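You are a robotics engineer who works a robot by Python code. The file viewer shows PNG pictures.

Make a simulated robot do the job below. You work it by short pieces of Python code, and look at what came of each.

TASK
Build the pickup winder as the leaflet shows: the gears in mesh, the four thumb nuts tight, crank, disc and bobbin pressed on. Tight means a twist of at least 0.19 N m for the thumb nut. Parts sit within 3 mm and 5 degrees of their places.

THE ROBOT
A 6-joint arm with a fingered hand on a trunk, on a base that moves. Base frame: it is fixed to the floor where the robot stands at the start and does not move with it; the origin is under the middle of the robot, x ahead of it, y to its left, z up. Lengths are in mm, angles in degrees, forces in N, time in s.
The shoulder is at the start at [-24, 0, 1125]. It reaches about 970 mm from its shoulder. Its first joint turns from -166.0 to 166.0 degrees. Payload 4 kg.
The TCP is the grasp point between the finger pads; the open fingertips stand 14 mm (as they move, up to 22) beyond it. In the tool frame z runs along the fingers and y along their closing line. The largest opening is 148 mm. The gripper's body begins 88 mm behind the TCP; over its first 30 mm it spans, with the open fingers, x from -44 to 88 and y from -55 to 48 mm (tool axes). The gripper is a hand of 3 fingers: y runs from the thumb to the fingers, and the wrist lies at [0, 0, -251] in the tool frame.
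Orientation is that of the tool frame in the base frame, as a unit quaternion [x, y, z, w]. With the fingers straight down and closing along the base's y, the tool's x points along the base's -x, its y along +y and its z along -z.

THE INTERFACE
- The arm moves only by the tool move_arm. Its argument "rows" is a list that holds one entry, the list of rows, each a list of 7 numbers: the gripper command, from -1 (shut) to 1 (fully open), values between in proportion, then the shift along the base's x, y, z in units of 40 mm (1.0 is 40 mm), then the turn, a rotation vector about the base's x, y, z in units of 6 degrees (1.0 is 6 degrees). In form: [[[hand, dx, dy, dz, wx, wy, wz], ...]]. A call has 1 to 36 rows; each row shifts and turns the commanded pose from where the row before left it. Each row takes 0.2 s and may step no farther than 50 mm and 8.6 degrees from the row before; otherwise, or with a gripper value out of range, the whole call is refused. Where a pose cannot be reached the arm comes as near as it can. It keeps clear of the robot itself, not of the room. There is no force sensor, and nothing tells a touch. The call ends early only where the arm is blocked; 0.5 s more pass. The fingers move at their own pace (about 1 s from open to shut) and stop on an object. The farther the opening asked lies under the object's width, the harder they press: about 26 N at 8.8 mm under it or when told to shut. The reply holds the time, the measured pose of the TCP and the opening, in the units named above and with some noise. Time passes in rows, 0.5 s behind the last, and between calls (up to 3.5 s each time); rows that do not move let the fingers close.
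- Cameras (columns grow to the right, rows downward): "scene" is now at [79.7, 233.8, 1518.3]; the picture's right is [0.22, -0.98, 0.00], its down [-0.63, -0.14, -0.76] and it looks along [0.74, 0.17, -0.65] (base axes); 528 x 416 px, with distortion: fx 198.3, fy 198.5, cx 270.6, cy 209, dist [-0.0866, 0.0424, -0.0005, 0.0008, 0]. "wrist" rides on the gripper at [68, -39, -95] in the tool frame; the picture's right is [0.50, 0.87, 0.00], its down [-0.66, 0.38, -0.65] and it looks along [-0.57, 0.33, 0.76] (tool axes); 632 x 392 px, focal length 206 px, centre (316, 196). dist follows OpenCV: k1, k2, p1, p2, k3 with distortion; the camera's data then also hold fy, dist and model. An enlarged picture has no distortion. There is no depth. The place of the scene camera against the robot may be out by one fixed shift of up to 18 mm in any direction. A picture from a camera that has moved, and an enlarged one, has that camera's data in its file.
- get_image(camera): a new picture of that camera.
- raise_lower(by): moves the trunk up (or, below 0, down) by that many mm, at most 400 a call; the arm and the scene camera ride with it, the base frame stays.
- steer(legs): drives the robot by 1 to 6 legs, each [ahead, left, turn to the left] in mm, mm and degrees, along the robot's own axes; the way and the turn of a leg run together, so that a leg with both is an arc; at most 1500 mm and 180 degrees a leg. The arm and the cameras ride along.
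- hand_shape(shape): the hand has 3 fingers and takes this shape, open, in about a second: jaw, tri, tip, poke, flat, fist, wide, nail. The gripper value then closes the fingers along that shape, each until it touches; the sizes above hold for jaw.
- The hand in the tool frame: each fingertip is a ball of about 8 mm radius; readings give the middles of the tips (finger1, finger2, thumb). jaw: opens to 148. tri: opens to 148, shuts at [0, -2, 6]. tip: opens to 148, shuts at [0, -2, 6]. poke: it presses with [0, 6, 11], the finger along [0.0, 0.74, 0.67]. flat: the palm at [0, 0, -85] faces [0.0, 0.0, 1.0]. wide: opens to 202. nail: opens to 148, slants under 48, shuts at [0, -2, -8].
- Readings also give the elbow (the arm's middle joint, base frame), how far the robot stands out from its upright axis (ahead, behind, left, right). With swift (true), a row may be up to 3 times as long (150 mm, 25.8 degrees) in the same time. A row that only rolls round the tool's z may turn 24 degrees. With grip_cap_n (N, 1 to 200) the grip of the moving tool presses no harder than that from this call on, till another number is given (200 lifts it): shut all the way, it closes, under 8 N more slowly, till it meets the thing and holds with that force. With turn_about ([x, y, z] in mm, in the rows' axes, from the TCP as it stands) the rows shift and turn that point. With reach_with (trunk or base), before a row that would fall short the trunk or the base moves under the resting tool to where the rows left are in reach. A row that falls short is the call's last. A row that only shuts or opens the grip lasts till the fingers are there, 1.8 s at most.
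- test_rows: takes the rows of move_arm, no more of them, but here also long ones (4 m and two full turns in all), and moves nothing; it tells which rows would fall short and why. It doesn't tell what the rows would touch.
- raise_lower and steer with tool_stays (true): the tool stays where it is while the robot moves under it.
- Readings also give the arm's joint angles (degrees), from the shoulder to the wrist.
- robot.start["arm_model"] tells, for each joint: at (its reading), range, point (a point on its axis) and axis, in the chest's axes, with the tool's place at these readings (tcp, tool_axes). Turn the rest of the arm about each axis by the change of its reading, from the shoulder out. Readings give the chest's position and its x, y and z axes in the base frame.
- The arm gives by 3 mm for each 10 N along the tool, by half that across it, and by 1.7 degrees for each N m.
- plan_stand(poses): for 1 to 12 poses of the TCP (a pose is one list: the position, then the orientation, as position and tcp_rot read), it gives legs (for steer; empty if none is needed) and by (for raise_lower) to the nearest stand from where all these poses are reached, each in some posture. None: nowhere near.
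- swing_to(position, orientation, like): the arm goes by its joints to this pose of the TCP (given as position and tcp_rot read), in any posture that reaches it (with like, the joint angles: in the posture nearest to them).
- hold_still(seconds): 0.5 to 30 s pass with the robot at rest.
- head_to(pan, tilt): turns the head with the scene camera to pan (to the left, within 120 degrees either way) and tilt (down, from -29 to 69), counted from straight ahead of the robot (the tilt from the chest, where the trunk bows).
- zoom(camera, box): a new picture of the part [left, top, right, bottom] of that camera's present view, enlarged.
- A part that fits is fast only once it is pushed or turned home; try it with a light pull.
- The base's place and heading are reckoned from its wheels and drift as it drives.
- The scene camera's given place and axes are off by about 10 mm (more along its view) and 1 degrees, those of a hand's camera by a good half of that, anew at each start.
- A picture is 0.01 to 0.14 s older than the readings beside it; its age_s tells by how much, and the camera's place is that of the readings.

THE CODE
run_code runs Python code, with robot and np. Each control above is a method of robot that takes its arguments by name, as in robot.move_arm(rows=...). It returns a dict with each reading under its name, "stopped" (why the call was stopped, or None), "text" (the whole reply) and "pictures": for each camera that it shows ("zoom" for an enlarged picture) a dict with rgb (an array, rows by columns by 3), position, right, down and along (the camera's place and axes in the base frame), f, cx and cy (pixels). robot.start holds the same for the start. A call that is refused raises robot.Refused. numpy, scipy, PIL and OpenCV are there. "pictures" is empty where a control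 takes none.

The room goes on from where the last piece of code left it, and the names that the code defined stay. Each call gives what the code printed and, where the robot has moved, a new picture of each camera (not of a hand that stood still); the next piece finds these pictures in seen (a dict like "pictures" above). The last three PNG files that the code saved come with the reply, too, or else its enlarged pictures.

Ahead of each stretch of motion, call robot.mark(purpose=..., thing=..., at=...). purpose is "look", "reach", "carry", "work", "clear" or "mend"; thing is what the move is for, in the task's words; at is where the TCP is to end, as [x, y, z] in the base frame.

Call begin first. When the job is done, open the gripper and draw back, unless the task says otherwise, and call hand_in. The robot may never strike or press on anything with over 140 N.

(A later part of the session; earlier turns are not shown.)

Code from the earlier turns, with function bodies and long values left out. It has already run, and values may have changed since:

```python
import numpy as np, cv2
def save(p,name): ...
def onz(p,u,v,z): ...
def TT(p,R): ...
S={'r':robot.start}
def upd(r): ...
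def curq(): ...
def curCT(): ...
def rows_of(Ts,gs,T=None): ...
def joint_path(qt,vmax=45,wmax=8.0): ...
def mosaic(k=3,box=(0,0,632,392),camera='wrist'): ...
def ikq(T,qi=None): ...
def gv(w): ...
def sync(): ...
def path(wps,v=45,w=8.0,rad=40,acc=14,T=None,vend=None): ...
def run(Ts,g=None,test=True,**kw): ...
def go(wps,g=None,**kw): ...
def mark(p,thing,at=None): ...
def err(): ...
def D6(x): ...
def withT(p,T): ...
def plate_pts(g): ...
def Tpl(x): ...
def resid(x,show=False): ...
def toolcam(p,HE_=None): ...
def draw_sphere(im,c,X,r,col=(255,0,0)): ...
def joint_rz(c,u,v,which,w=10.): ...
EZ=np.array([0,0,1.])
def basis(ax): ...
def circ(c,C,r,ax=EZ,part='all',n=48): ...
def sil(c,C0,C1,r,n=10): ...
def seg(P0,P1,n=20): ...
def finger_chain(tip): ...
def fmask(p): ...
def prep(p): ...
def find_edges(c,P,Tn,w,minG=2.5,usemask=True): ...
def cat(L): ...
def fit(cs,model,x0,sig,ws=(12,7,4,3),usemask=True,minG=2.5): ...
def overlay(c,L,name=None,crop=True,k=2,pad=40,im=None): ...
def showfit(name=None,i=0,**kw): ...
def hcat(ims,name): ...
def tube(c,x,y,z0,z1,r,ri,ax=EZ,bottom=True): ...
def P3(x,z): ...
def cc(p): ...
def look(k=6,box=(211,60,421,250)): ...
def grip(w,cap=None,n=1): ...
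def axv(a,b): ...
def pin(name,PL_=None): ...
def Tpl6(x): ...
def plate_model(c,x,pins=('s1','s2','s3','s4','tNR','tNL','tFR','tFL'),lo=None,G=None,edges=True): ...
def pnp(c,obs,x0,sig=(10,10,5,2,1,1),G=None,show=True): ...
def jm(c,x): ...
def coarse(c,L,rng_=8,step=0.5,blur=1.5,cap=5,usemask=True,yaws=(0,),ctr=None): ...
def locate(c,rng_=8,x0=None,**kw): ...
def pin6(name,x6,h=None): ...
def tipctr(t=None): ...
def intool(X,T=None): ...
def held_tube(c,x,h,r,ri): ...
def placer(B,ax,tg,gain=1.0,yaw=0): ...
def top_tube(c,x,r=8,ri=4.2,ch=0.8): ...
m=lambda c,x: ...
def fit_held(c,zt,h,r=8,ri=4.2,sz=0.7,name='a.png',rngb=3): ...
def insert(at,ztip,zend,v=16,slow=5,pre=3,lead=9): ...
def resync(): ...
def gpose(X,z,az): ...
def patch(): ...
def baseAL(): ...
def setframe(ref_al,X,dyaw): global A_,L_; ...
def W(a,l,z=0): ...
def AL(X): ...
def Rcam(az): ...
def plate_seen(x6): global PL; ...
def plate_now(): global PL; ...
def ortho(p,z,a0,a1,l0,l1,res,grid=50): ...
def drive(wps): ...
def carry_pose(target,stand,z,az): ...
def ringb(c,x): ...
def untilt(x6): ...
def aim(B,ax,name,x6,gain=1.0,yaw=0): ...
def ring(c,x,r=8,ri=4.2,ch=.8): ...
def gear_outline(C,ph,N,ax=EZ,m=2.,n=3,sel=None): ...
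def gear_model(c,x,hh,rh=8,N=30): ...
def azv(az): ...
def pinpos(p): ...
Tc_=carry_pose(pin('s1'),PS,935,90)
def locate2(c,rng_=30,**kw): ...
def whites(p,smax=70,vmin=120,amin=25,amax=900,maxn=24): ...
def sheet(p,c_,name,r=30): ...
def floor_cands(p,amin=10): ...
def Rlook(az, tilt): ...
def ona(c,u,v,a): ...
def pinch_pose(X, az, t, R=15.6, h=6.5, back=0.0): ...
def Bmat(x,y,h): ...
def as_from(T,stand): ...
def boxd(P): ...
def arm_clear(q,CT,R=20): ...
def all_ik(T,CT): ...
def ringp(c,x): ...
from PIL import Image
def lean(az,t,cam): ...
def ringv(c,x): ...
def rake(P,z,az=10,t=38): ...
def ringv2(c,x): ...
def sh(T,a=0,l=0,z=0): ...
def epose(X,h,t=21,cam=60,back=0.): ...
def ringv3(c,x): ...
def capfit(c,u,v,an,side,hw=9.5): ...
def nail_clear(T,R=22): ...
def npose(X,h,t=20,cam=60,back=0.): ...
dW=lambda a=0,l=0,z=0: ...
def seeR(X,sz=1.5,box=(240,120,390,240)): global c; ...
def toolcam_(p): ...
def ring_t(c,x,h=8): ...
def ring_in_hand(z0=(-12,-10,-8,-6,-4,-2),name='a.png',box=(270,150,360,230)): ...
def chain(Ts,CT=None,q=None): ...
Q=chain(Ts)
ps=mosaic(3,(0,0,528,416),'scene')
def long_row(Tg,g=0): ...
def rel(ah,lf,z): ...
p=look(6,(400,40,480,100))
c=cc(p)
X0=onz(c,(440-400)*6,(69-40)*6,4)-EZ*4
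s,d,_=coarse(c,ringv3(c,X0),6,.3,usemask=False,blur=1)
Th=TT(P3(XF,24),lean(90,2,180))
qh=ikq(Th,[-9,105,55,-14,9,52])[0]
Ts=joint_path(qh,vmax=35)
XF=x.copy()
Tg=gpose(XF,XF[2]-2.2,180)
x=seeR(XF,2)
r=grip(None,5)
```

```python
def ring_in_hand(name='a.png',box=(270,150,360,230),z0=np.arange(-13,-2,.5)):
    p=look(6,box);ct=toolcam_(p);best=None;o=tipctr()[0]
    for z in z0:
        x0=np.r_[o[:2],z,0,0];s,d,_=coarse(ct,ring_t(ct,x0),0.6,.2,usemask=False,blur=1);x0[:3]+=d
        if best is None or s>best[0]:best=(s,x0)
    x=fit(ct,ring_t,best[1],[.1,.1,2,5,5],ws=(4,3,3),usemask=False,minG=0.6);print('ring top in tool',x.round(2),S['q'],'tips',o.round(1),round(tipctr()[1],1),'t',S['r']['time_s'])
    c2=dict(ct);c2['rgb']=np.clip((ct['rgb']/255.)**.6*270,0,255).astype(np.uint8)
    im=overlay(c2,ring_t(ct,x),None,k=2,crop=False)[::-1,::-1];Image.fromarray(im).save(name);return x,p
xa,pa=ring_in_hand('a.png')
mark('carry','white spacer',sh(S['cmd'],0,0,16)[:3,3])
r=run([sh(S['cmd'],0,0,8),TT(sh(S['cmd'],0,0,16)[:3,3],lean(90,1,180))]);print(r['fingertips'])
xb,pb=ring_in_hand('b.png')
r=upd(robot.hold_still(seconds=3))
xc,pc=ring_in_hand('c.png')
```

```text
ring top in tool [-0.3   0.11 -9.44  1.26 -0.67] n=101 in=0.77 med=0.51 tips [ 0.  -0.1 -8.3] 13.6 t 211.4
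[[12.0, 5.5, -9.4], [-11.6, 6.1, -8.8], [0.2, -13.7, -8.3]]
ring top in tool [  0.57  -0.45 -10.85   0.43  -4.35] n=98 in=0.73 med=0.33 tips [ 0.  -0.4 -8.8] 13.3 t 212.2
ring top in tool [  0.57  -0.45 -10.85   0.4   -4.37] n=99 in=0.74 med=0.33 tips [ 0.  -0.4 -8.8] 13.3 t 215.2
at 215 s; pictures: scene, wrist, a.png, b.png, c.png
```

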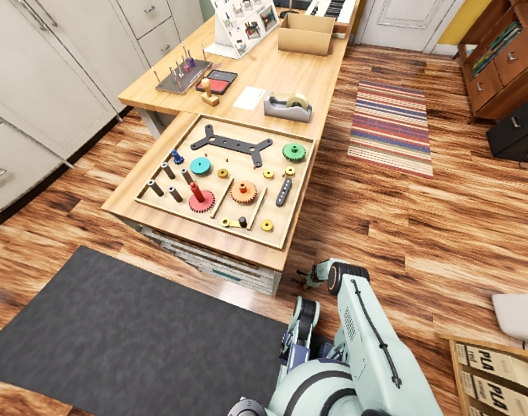

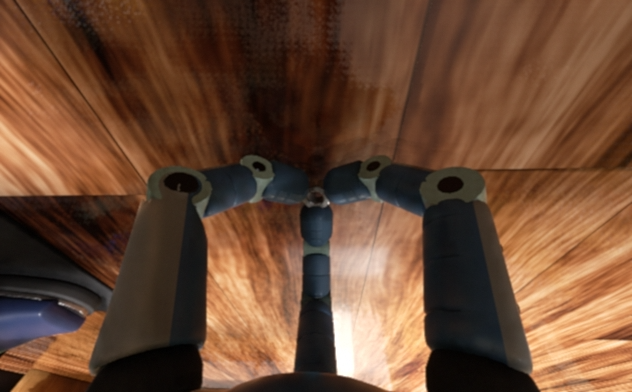

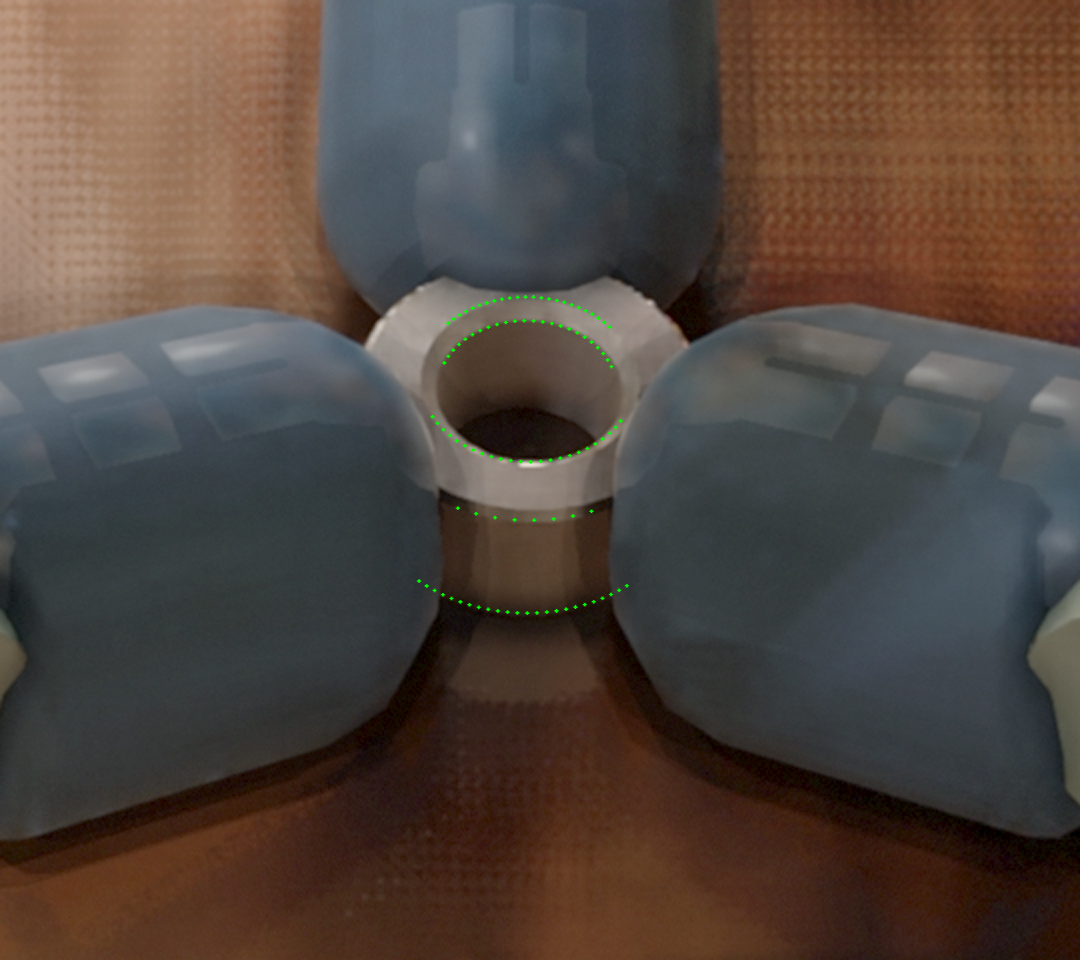

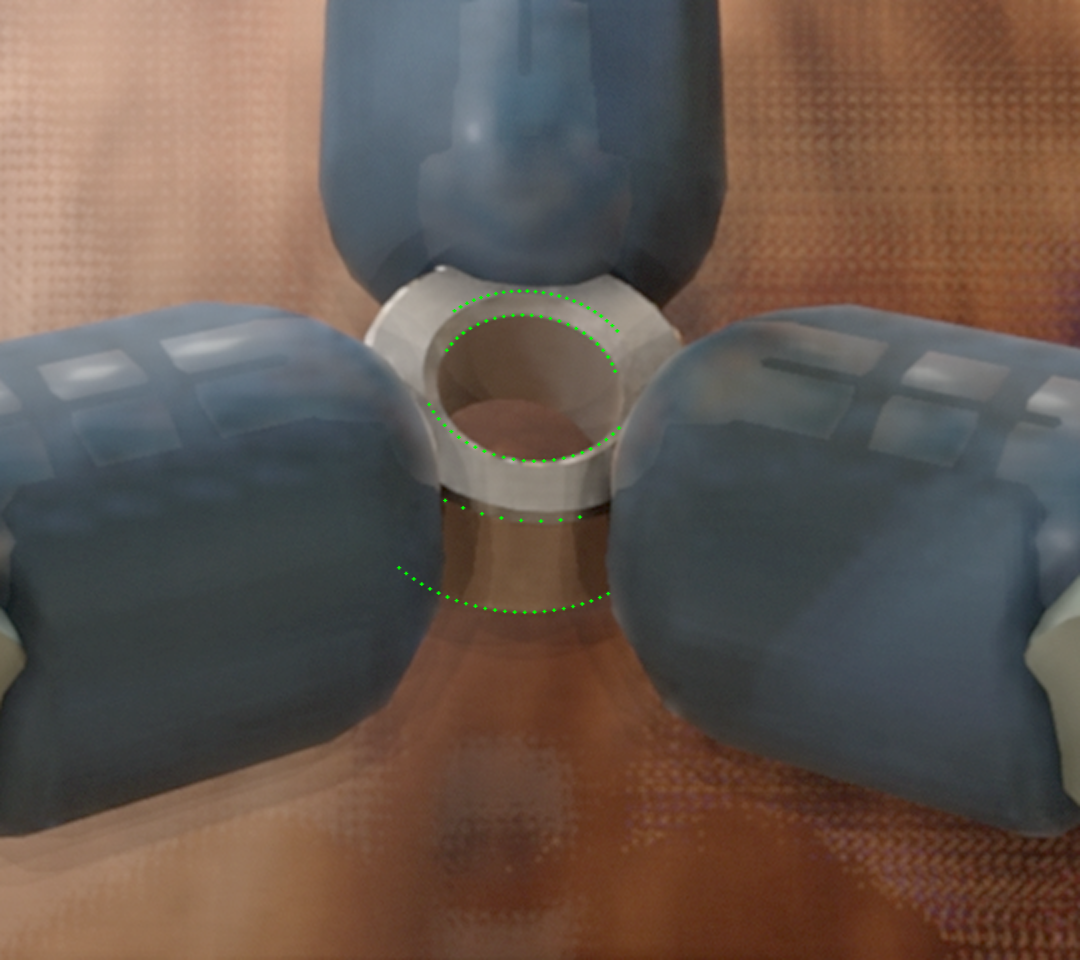

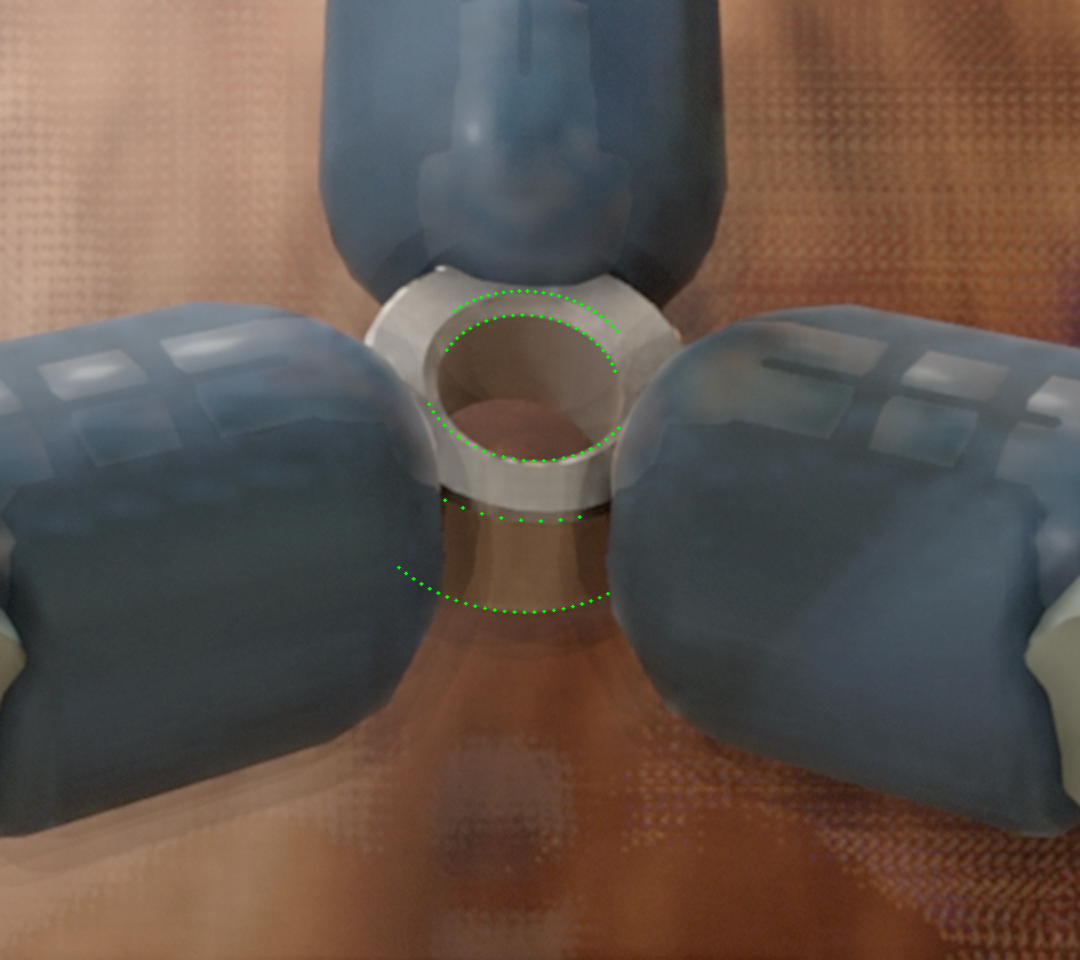

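```python
p2=mosaic(3,(0,0,528,416),'scene');save(p2,'a.png')
for zz in (0,700,800,900,1000):
    print(zz,AL(onz(ps,1335,940,zz)).round(0),AL(onz(ps,1378,950,zz)).round(0),AL(onz(ps,1580,935,zz)).round(0),AL(onz(ps,1385,1245,zz)).round(0),'box',AL(onz(ps,1372,850,zz)).round(0))
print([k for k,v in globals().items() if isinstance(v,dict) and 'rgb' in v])
```

```text
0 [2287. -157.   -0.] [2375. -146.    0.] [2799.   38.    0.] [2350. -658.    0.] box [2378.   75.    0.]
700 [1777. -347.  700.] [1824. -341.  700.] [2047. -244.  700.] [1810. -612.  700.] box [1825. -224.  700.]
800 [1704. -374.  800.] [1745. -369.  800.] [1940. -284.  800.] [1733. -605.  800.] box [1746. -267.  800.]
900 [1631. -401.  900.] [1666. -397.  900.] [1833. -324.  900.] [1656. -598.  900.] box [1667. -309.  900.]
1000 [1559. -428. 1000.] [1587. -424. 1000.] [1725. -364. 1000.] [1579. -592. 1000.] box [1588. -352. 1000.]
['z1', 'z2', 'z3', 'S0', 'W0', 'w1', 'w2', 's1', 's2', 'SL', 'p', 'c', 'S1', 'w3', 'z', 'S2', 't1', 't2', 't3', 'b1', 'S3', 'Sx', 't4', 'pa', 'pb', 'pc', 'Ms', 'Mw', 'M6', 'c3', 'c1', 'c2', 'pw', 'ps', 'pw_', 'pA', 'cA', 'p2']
at 215 s; pictures: a.png
```

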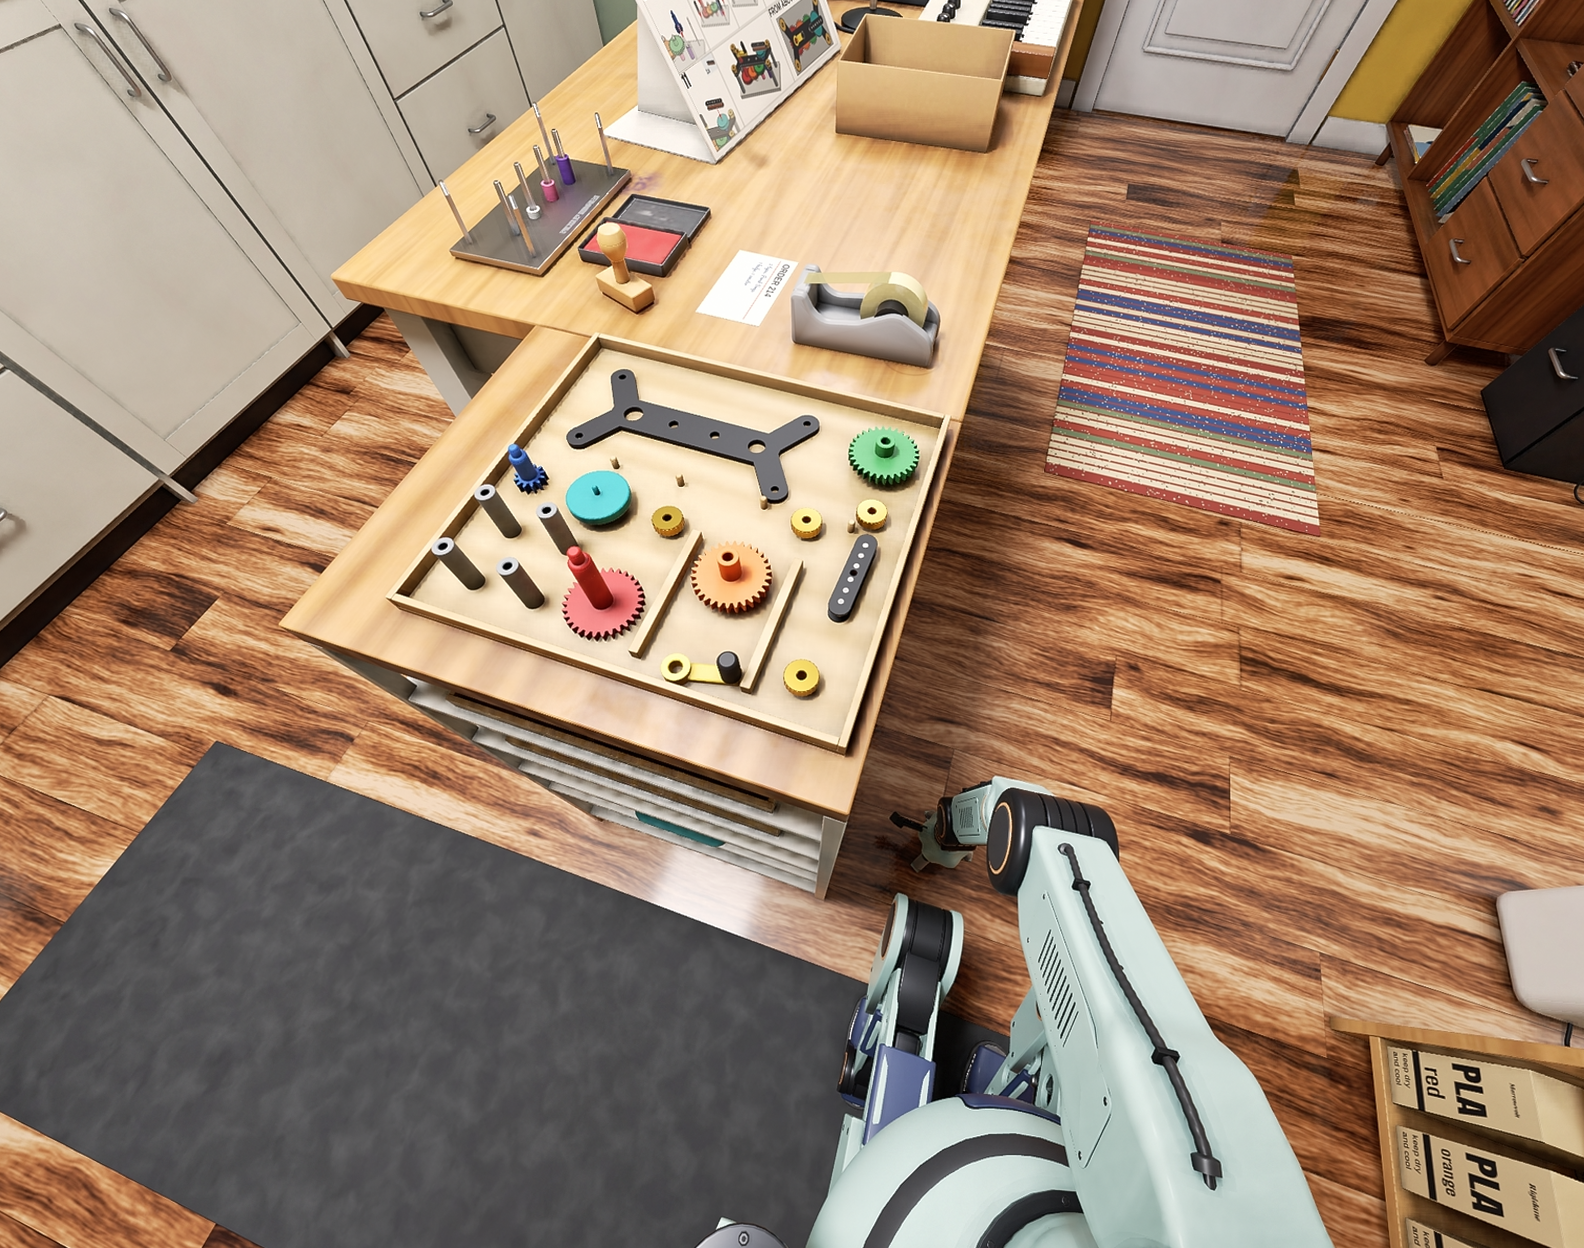

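```python
rk=AL(onz(p2,1335,1020,0));print('rack foot',rk.round(0));assert abs(rk[0]-2287)<80
b=S['r']['robot x, y, heading']
Tc_=TT(rel(520,60,668),Rcam(180));qc=ikq(Tc_,[-7,30,100,0,40,50])[0];print(qc.round(0),curq())
qm=None
Ts=joint_path(qc,vmax=45);Q=chain(Ts);print(Q[::2].round(0));print([AL(T_[:3,3]).round(0).tolist() for T_ in Ts[::2]])
print(min(min(arm_clear(q[:6],curCT(),14).values()) for q in Q))
print(robot.test_rows(rows=[rows_of(Ts,[-1]*len(Ts),S['cmd'])])['text'])
```

```text
rack foot [2080. -231.    0.]
Traceback (most recent call last):
  File "code131", line 1, in <module>
    rk=AL(onz(p2,1335,1020,0));print('rack foot',rk.round(0));assert abs(rk[0]-2287)<80
                                                                     ^^^^^^^^^^^^^^^^^^
AssertionError
at 215 s; pictures: none, as the robot has not moved
```

```python
b=S['r']['robot x, y, heading']
Tc_=TT(rel(470,55,668),Rcam(180));qc=ikq(Tc_,[-7,30,100,0,40,50])[0];print(qc.round(0),curq())
Ts=joint_path(qc,vmax=45);Ts[-1]=Tc_;Q=chain(Ts);print(Q[::2].round(0));print([AL(T_[:3,3]).round(0).tolist() for T_ in Ts[::2]])
print(min(min(arm_clear(q[:6],curCT(),14).values()) for q in Q))
print(robot.test_rows(rows=[rows_of(Ts,[-1]*len(Ts),S['cmd'])])['text'])
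```

```text
[ -7.  18. 107.  -3.  42.  39.] [ -8.5 112.1  45.7 -11.8   9.8  49.6]
[[ -9. 111.  47. -12.  10.  50.   0.]
 [ -8. 106.  50. -11.  11.  49.   0.]
 [ -8.  97.  56. -10.  15.  48.   0.]
 [ -8.  86.  63.  -9.  18.  47.   0.]
 [ -8.  75.  69.  -8.  22.  46.   0.]
 [ -8.  65.  76.  -7.  26.  44.   0.]
 [ -8.  54.  83.  -6.  29.  43.   0.]
 [ -7.  43.  90.  -5.  33.  42.   0.]
 [ -7.  33.  97.  -4.  37.  41.   0.]
 [ -7.  23. 103.  -3.  40.  40.   0.]
 [ -7.  18. 106.  -3.  41.  39.   0.]]
[[1369.0, -180.0, 20.0], [1368.0, -149.0, 48.0], [1366.0, -96.0, 108.0], [1365.0, -48.0, 182.0], [1365.0, -13.0, 261.0], [1367.0, 8.0, 342.0], [1370.0, 15.0, 424.0], [1374.0, 8.0, 503.0], [1379.0, -11.0, 577.0], [1384.0, -37.0, 638.0], [1387.0, -54.0, 666.0]]
60
every row is in reach
fingertips at the last pose, as now bent (base frame): [[1234.0, 567.0, 677.0], [1258.0, 566.0, 677.0], [1245.0, 546.0, 676.0]]
at 215 s; pictures: scene, wrist
```

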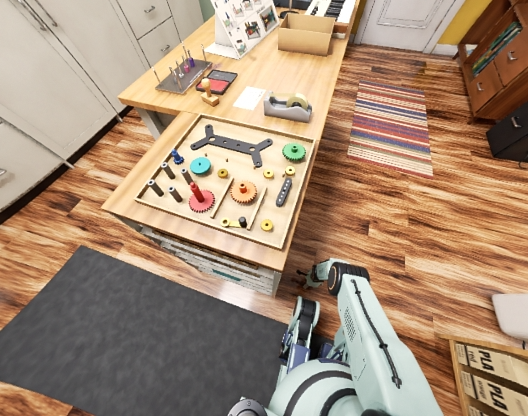

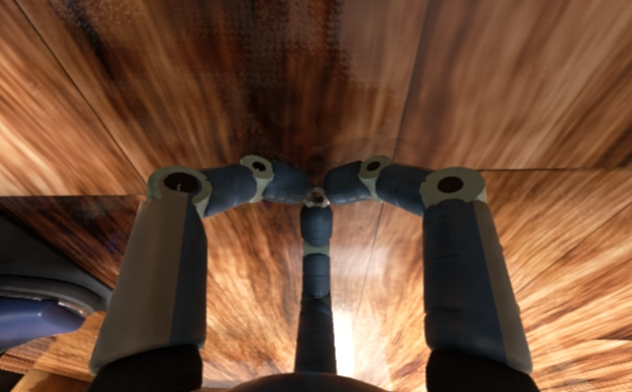

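```python
mark('carry','white spacer',P3(Tc_[:3,3],940))
r=run(Ts);xa,pa=ring_in_hand('a.png')
assert tipctr()[1]>12 and xa[2]<-9.3
r=upd(robot.raise_lower(by=270));print(r['position'],r['trunk travel left (down, up)'],r['joint angles']);sync();S['cmd'][:3,:3]=Rcam(180)
xb,pb=ring_in_hand('b.png');err()
```

```text
ring top in tool [-0.18 -0.11 -7.34  1.58 -1.85] n=99 in=0.53 med=0.92 tips [ 0.2  0.4 -8.1] 13.1 t 220.0
Traceback (most recent call last):
  File "code133", line 3, in <module>
    assert tipctr()[1]>12 and xa[2]<-9.3
           ^^^^^^^^^^^^^^^^^^^^^^^^^^^^^
AssertionError
at 220 s; pictures: scene, wrist, a.png
```

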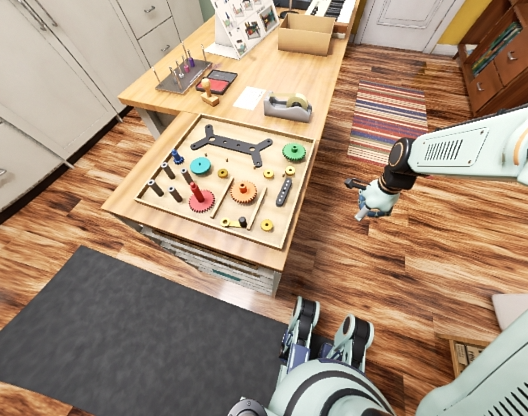

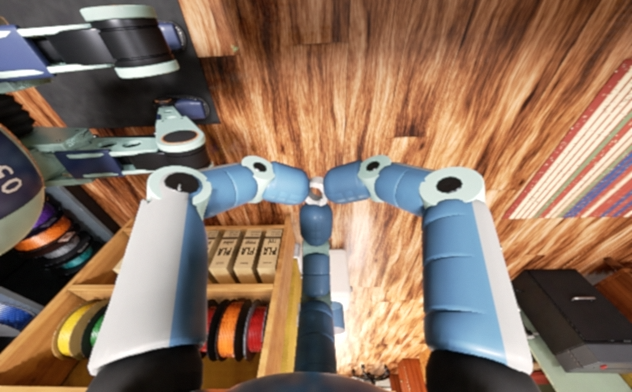

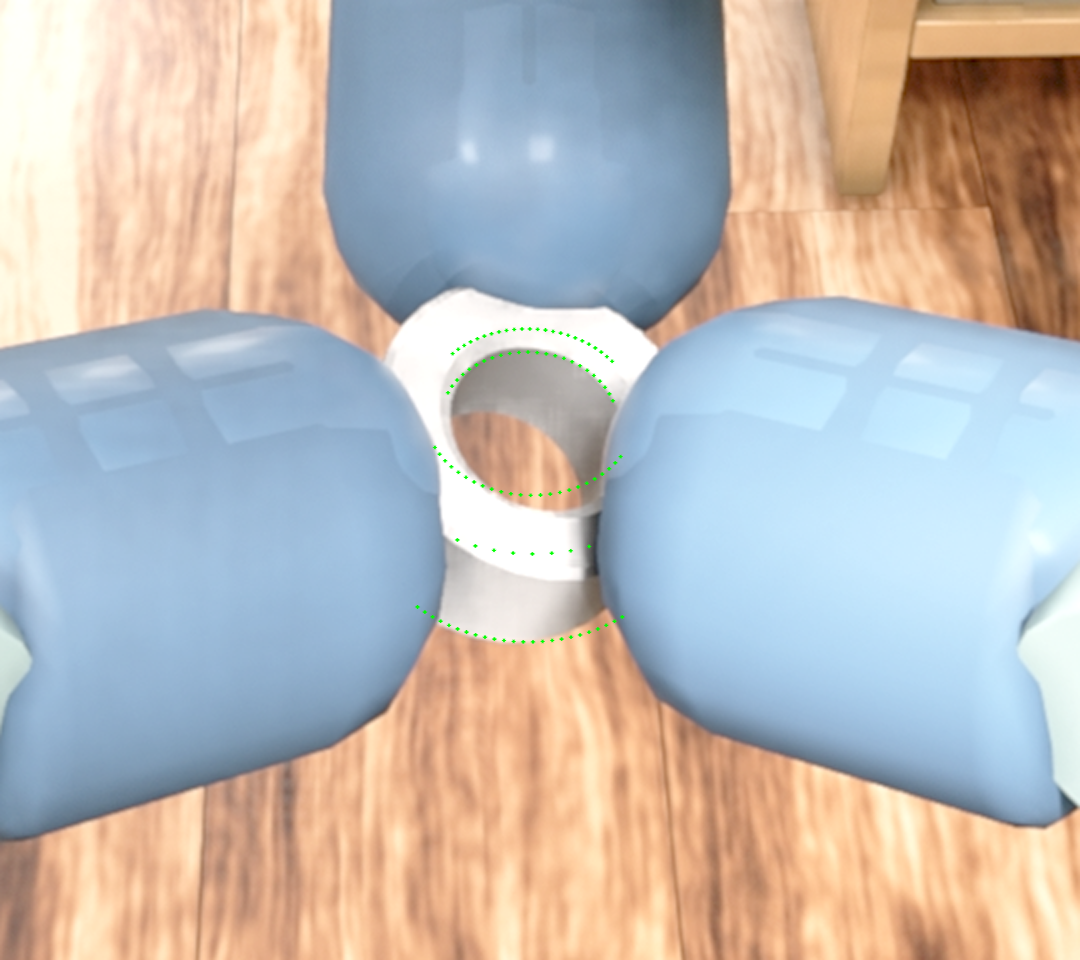

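```python
def ring_fit(p,name='a.png',tilts=None,x0s=None):
    ct=toolcam_(p);o=tipctr(p['tips'])[0];res=[]
    for tx in (-20,-10,0,10,20):
        for ty in (-24,-12,0,12):
            best=None
            for z in (-11,-9.5,-8,-6.5):
                x0=np.r_[o[0]+2*np.sin(np.radians(tx)),o[1]+2*np.sin(np.radians(ty)),z,tx,ty];s,d,_=coarse(ct,ring_t(ct,x0),1.,.25,usemask=False,blur=1);x0[:3]+=d
                res.append((s,x0))
    res.sort(key=lambda t:-t[0]);out=[]
    for s,x0 in res[:4]:
        x=fit(ct,ring_t,x0,[.2,.2,2,8,8],ws=(5,4,3),usemask=False,minG=0.6);out.append((float(S['q'].split('med=')[1]),x))
    out.sort(key=lambda t:t[0]);x=out[0][1];print('ring top in tool',x.round(2),'med',out[0][0],'tips',o.round(1),round(tipctr(p['tips'])[1],1))
    ax=np.array([np.sin(np.radians(x[3])),np.sin(np.radians(x[4])),-1.]);ax/=np.linalg.norm(ax)
    print('tip depth under ring top',[round(float(-(t-x[:3])@ax),1) for t in p['tips']])
    im=overlay(ct,ring_t(ct,x),None,k=2,crop=False)[::-1,::-1];Image.fromarray(im).save(name);return x
xa=ring_fit(pa);print(S['r']['fingertips'])
xc=ring_fit(pc,'b.png')
```

```text
ring top in tool [ -0.58  -0.91  -6.63   1.89 -26.47] med 0.38 tips [ 0.2  0.4 -8.1] 13.1
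tip depth under ring top [1.5, 1.9, -6.4]
[[11.6, 6.7, -8.0], [-11.6, 6.1, -8.0], [-0.6, -12.6, -8.4]]
ring top in tool [  0.57  -0.49 -10.88   0.11  -4.71] med 0.32 tips [ 0.  -0.4 -8.8] 13.3
tip depth under ring top [1.9, 2.6, 1.5]
at 220 s; pictures: a.png, b.png
```

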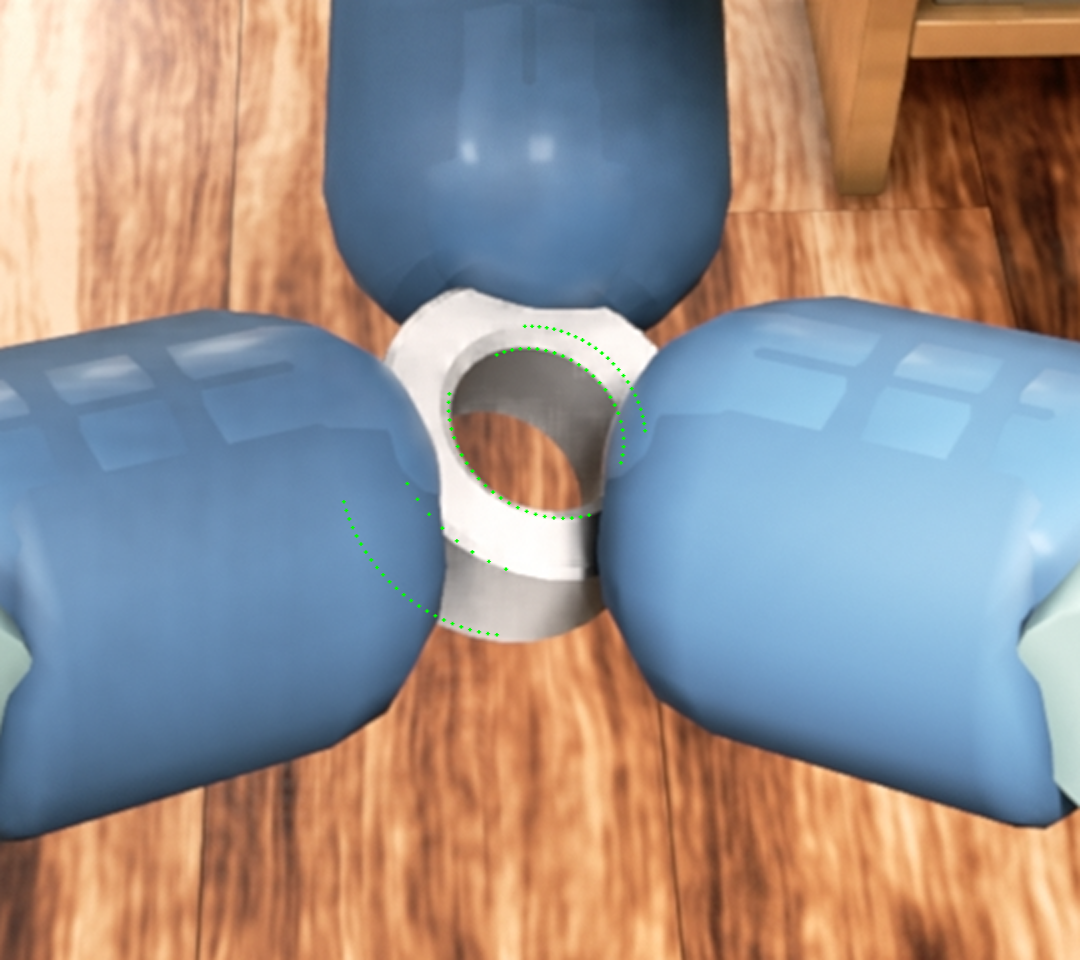

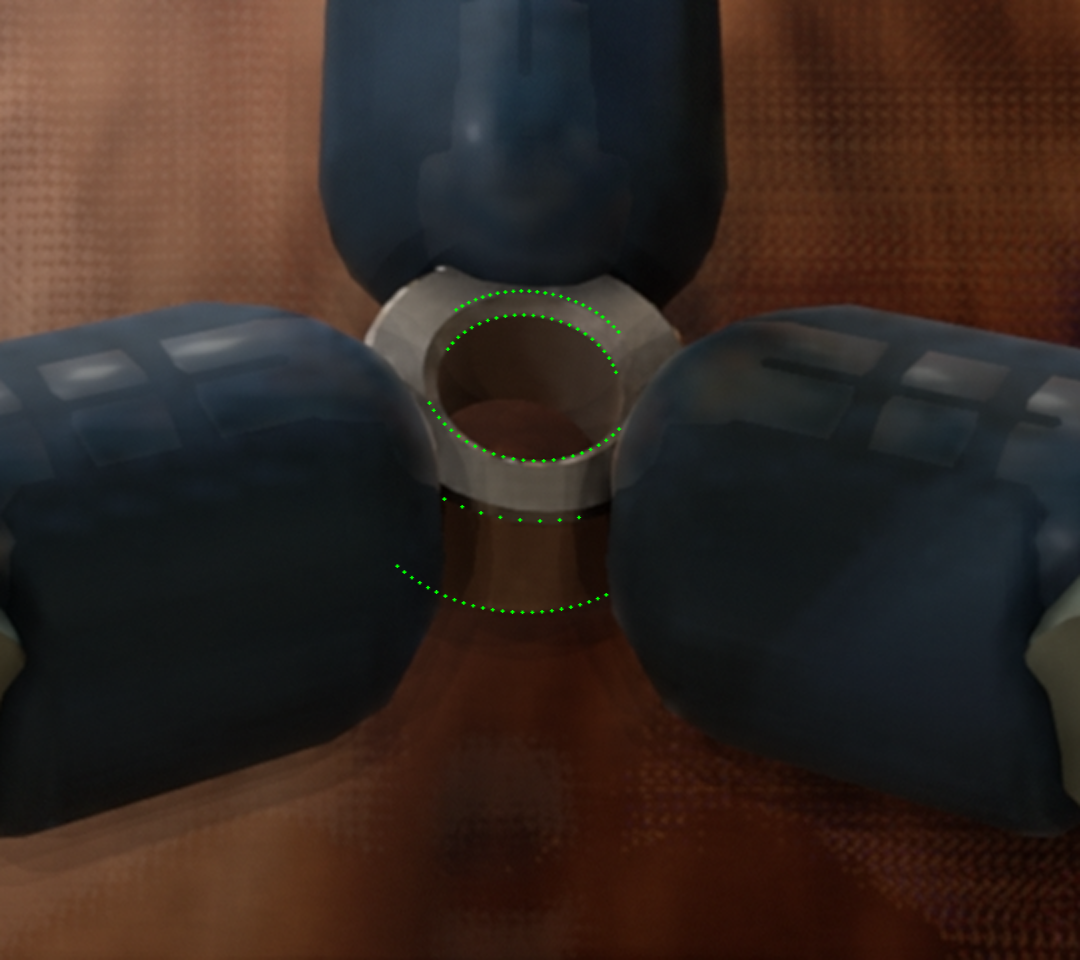

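```python
Ta=TT(W(1255,-54,868),Rcam(180));Tb=TT(W(1150,-54,872),Rcam(180))
Ts=path([Ta,Tb],v=11,acc=2,rad=45);Q=chain(Ts);print(len(Ts),Q[[0,-1]].round(0),min(min(arm_clear(q[:6],curCT(),14).values()) for q in Q))
mark('mend','white spacer',Tb[:3,3])
r=run(Ts[:36]);print(r['fingertips'])
if len(Ts)>36:r=run(Ts[36:])
pa=look(6,(270,150,360,230));xa=ring_fit(pa);err()
```

```text
35 [[ -7.  17. 107.  -3.  42.  39.   0.]
 [-36.  19.  72.  -8.  78.  67.   0.]] 42
[[11.6, 6.7, -8.0], [-11.7, 5.9, -8.0], [0.3, -14.2, -8.6]]
ring top in tool [  0.48  -1.57  -8.02  -0.3  -21.58] med 0.4 tips [ 0.2 -0.6 -8.2] 13.6
tip depth under ring top [2.9, 2.5, -4.9]
cam-cmd [ 1.39 -0.29 -0.51] [-0.27 -0.22 -0.19] read-cmd [ 0.1 -0.  -0.2] w 11.3 q [-35.7  18.8  71.3  -8.2  78.9  66.7] t 227.3
at 227 s; pictures: scene, wrist, a.png
```

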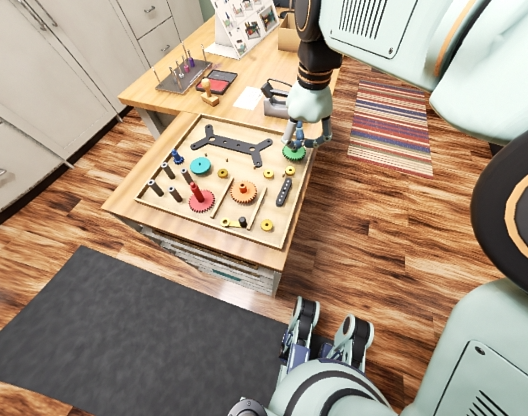

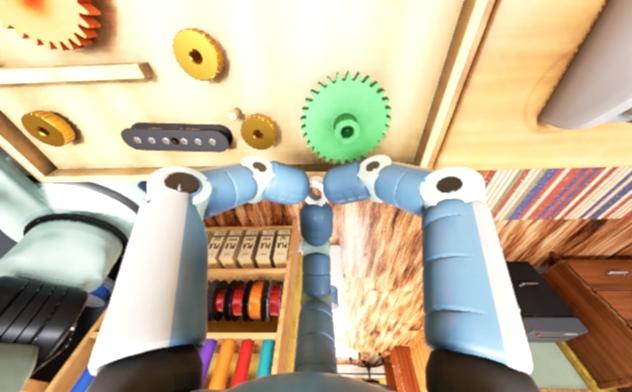

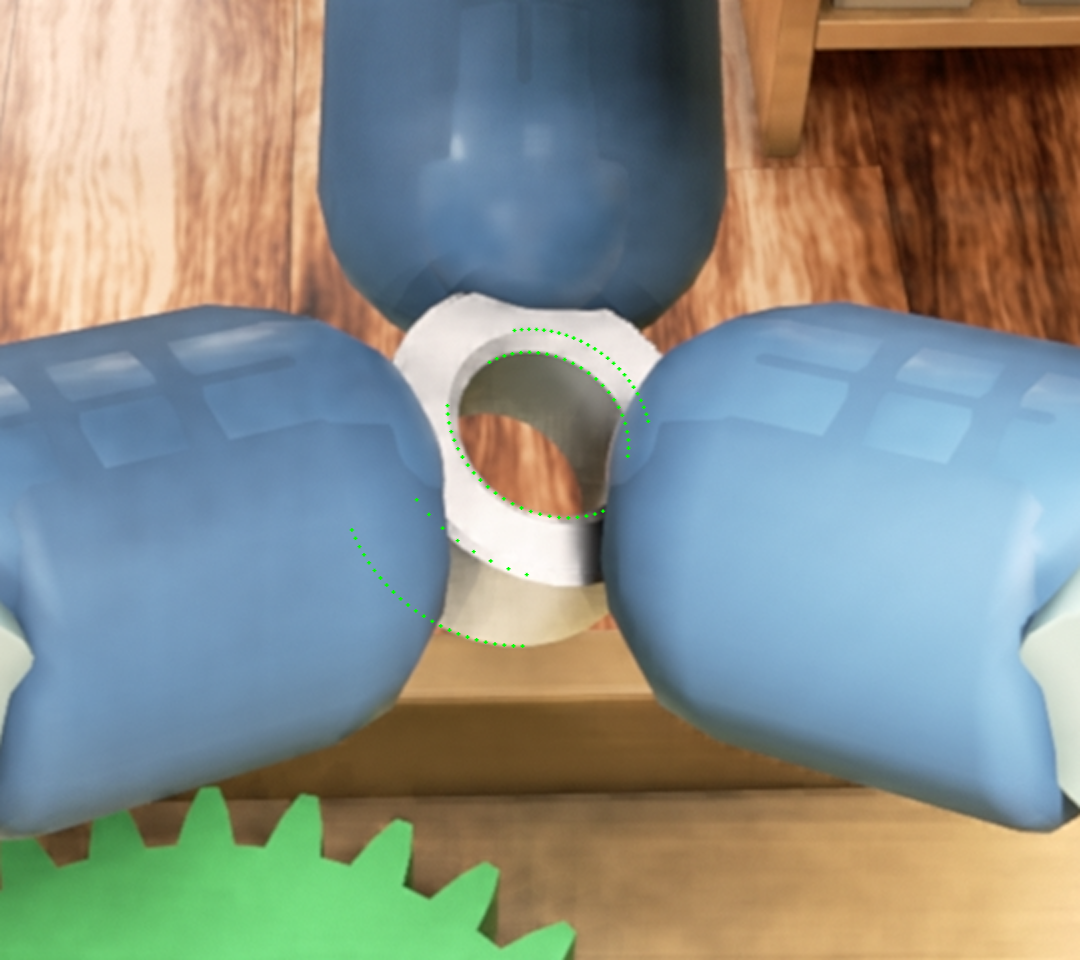

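```python
def arc(C,r,ax,a0,a1,n=16):
    ax=np.array(ax)/np.linalg.norm(ax);u=np.array([1.,0,0]);u-=ax*(u@ax);u/=np.linalg.norm(u);v=np.array([0,1.,0]);v-=ax*(v@ax)+u*(v@u);v/=np.linalg.norm(v)
    t=np.radians(np.linspace(a0,a1,n));return C+r*(np.outer(np.cos(t),u)+np.outer(np.sin(t),v)),-np.outer(np.sin(t),u)+np.outer(np.cos(t),v)
def axt(x):
    ax=np.array([np.tan(np.radians(x[3])),np.tan(np.radians(x[4])),-1.]);return ax/np.linalg.norm(ax)
def ring_t(c,x,h=8):
    ax=axt(x);C1=np.array(x[:3]);C0=C1-ax*h
    return [arc(C1-ax*.7,4.15,ax,70,230,22),arc(C1-ax*.35,4.6,ax,-60,40,14),arc(C1-ax*.45,8,ax,-50,-10,8),arc(C0+ax*.4,8,ax,-60,-2,12),arc(C0+ax*.7,4.15,ax,110,185,12),arc(C1-ax*.1,7.8,ax,75,105,6),arc(C1-ax*.1,7.8,ax,195,222,6)]
xa=ring_fit(pa)
p=look(6,(290,60,400,170));c=cc(p)
X0=onz(c,(347-290)*6,(130-60)*6,836.5)
s,d,_=coarse(c,top_tube(c,X0),5,.25,usemask=False,blur=1)
x=fit(c,top_tube,X0+d,[3,3,2],ws=(5,4,3),usemask=False,minG=0.8);print('hub',AL(x),S['q'],S['sd']);showfit('b.png',k=2,pad=200);HG=x.copy()
```

```text
ring top in tool [  0.71  -1.67  -8.21   0.78 -22.  ] med 0.31 tips [ 0.2 -0.6 -8.2] 13.6
tip depth under ring top [3.0, 3.0, -4.8]
hub [1130.215  -34.315  839.728] n=108 in=0.76 med=0.46 [0.141 0.142 0.431]
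at 227 s; pictures: a.png, b.png
```

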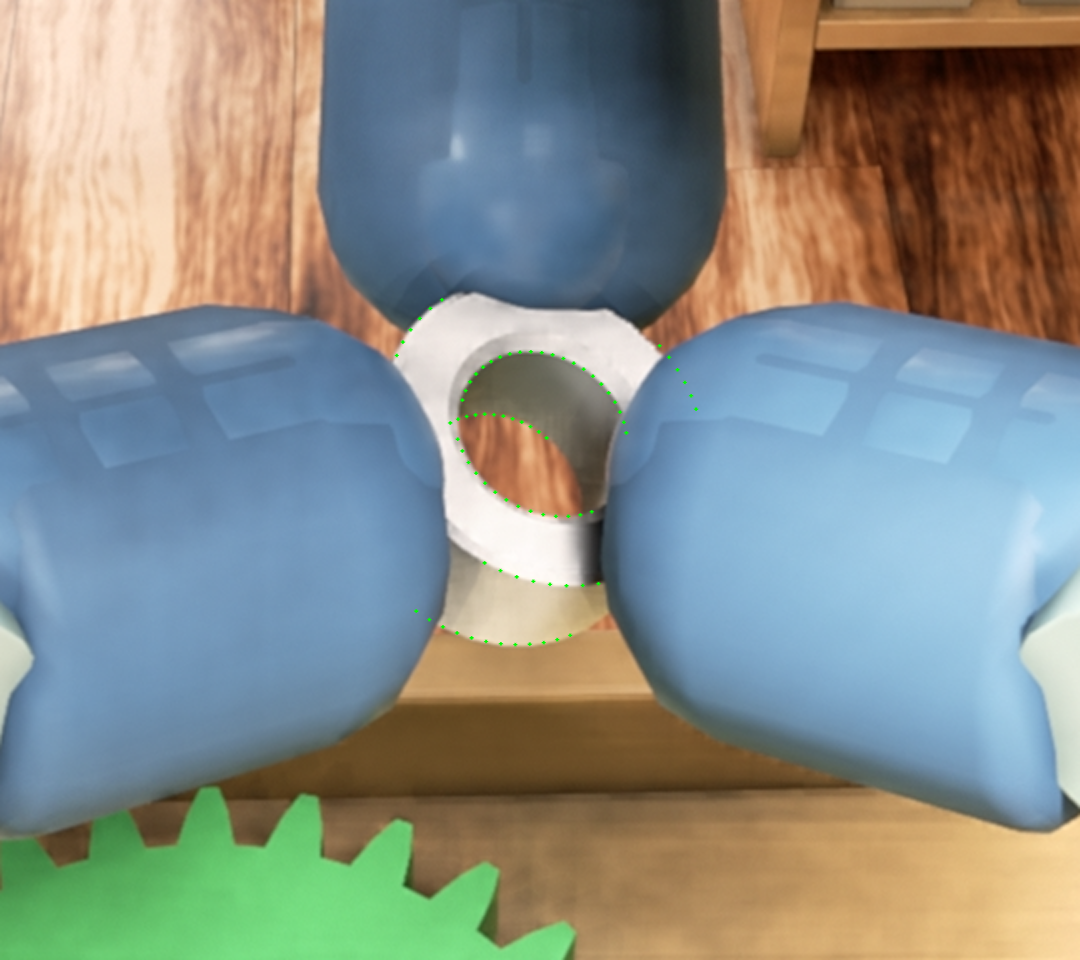

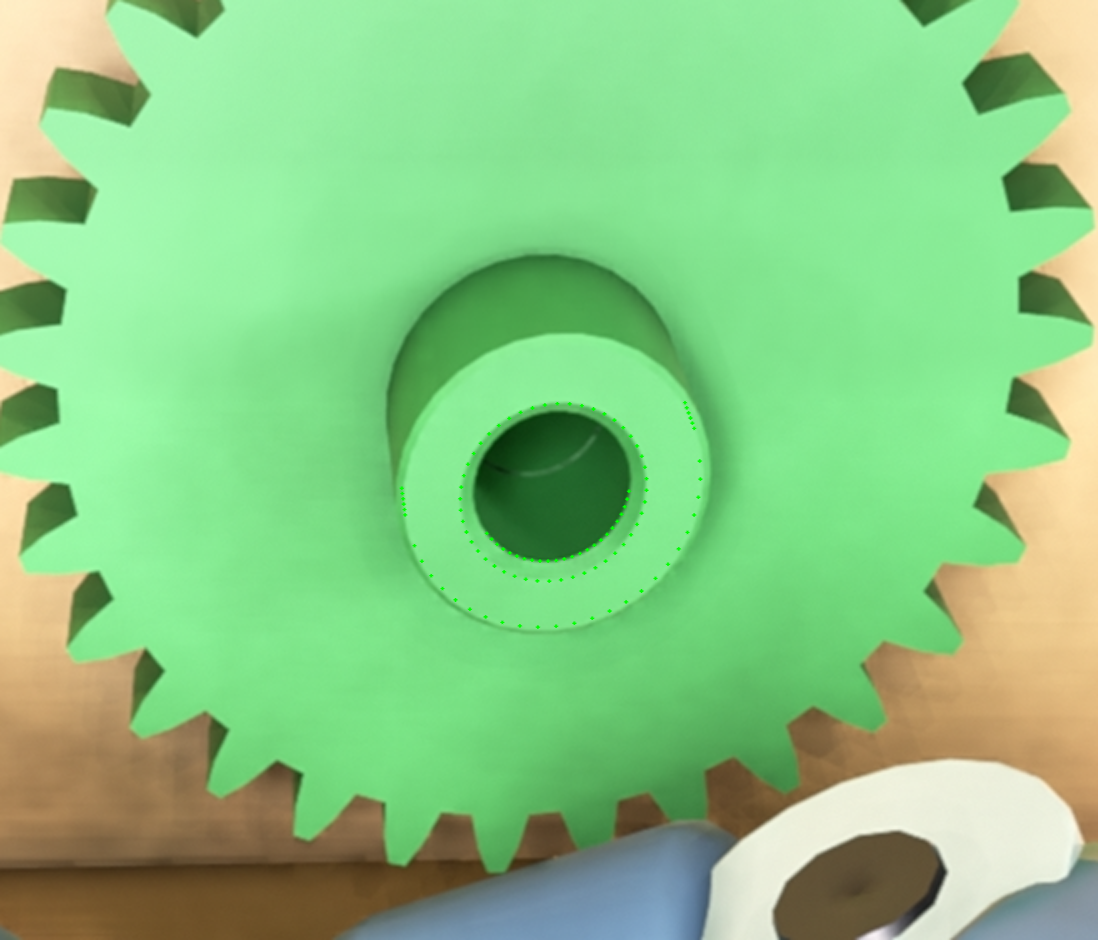

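```python
def cgear(c,x,N=30):
    C=np.array(x[:3]);C1=C+EZ*x[4];r=x[5]
    return [gear_outline(C,x[3],N),circ(c,C1,x[6]+.8),circ(c,C1-EZ*.8,x[6],EZ,(110,250)),circ(c,C1-EZ*.4,r,EZ,(100,260)),sil(c,C+EZ,C1-EZ,r,8),circ(c,C,r,EZ,(-70,70))]
def fit_gear(c,X0,hh=12,r=8.3,ri=4.2,N=30,rng=3,name='b.png',sz=2,k=1):
    best=None
    for ph in np.arange(0,360/N,360/N/8):
        s,d,_=coarse(c,[gear_outline(X0,ph,N)],rng,.5,blur=1.5)
        if best is None or s>best[0]:best=(s,d,ph)
    x=fit(c,lambda c,x:cgear(c,x,N)[:1],[*(X0+best[1]),best[2],hh,r,ri],[3,3,sz,3,.01,.01,.01],ws=(7,5,4))
    x=fit(c,lambda c,x:cgear(c,x,N),x,[3,3,sz,3,2,.5,.3],ws=(6,4,3),minG=1.2)
    print('gear',AL(x[:3]).round(2),x[3:].round(2),S['q']);showfit(name,k=k);return x
p=look(6,(290,60,400,170));c=cc(p)
xg=fit_gear(c,HG-EZ*12)
HG=xg[:3]+EZ*xg[4]
ax_t=axt(xa);B_t=xa[:3]-ax_t*8
Bw=(S['cmd']@np.r_[B_t,1])[:3];axw=S['cmd'][:3,:3]@ax_t
at=placer(Bw,axw,HG)
Tp=at(HG[2]+0.3);print(ikq(Tp)[0].round(0))
for t in S['r']['fingertips']:
    t=np.array(t);e=np.r_[t[:2]/np.linalg.norm(t[:2]),0]
    print('tip',AL((Tp@np.r_[t,1])[:3]).round(1),'dip',AL((Tp@np.r_[e*35+[0,0,-18],1])[:3]).round(1),'open dip',AL((Tp@np.r_[e*43+[0,0,-18],1])[:3]).round(1))
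```

```text
gear [1130.77  -34.11  825.29] [ 4.44 13.01  8.37  4.23] n=346 in=0.89 med=0.39
[-27.  32.  54.  12.  92.  56.]
tip [1125.2  -22.   843.5] dip [1115.9   -0.8  849.1] open dip [1111.8    5.9  847.7]
tip [1144.9  -34.4  843.5] dip [1168.3  -33.1  848.9] open dip [1176.2  -33.8  847.5]
tip [1125.4  -44.4  851.5] dip [1117.2  -58.   867.9] open dip [1113.3  -64.4  870.8]
at 227 s; pictures: b.png
```

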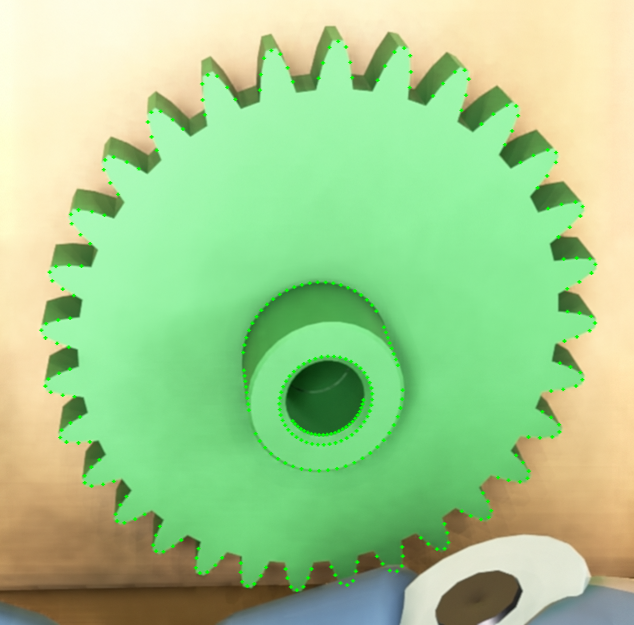

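```python
pw_=robot.get_image(camera='wrist')['pictures']['wrist']
print('dispenser',[AL(onz(pw_,u,v,806)).round(0) for u,v in ((540,115),(575,55),(605,5))])
Tp=at(HG[2]+8);print('PIP',AL((Tp@np.array([60*.866,30,-45.6,1]))[:3]).round(0))
mark('mend','white spacer',Tp[:3,3])
r=go([Tp],v=7,w=2.5,acc=2);err()
pa=look(6,(270,150,360,230));xa=ring_fit(pa)
p=look(6,(240,100,400,260));c=cc(p)
def fit_teeth(c,x,name='b.png',N=30,sz=1.5):
    s,d,_=coarse(c,[gear_outline(x[:3],x[3],N)],3,.3,blur=1.5)
    y=fit(c,lambda c,x:[gear_outline(x[:3],x[3],N)],[*(x[:3]+d),x[3]],[3,3,sz,2],ws=(6,4,3));print('gear',AL(y[:3]).round(2),y[3].round(2),S['q'],S['sd'].round(2));showfit(name,k=1);return y
y=fit_teeth(c,xg)
```

```text
dispenser [array([1130.,  116.,  806.]), array([1092.,  112.,  806.]), array([1068.,  109.,  806.])]
PIP [1108.   29.  878.]
cam-cmd [ 0.16 -1.48 -1.47] [-0.56  0.03  0.08] read-cmd [ 0.2  0.2 -0. ] w 11.1 q [-27.2  32.7  52.7  12.3  93.6  56.6] t 230.0
ring top in tool [  1.07  -1.82  -8.46  -0.46 -20.99] med 0.31 tips [ 0.2 -0.6 -8.2] 13.6
tip depth under ring top [3.4, 2.9, -4.3]
gear [1130.84  -34.31  824.75] 4.48 n=103 in=0.81 med=0.51 [0.09 0.04 0.22 0.06]
at 230 s; pictures: scene, wrist, a.png, b.png
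```

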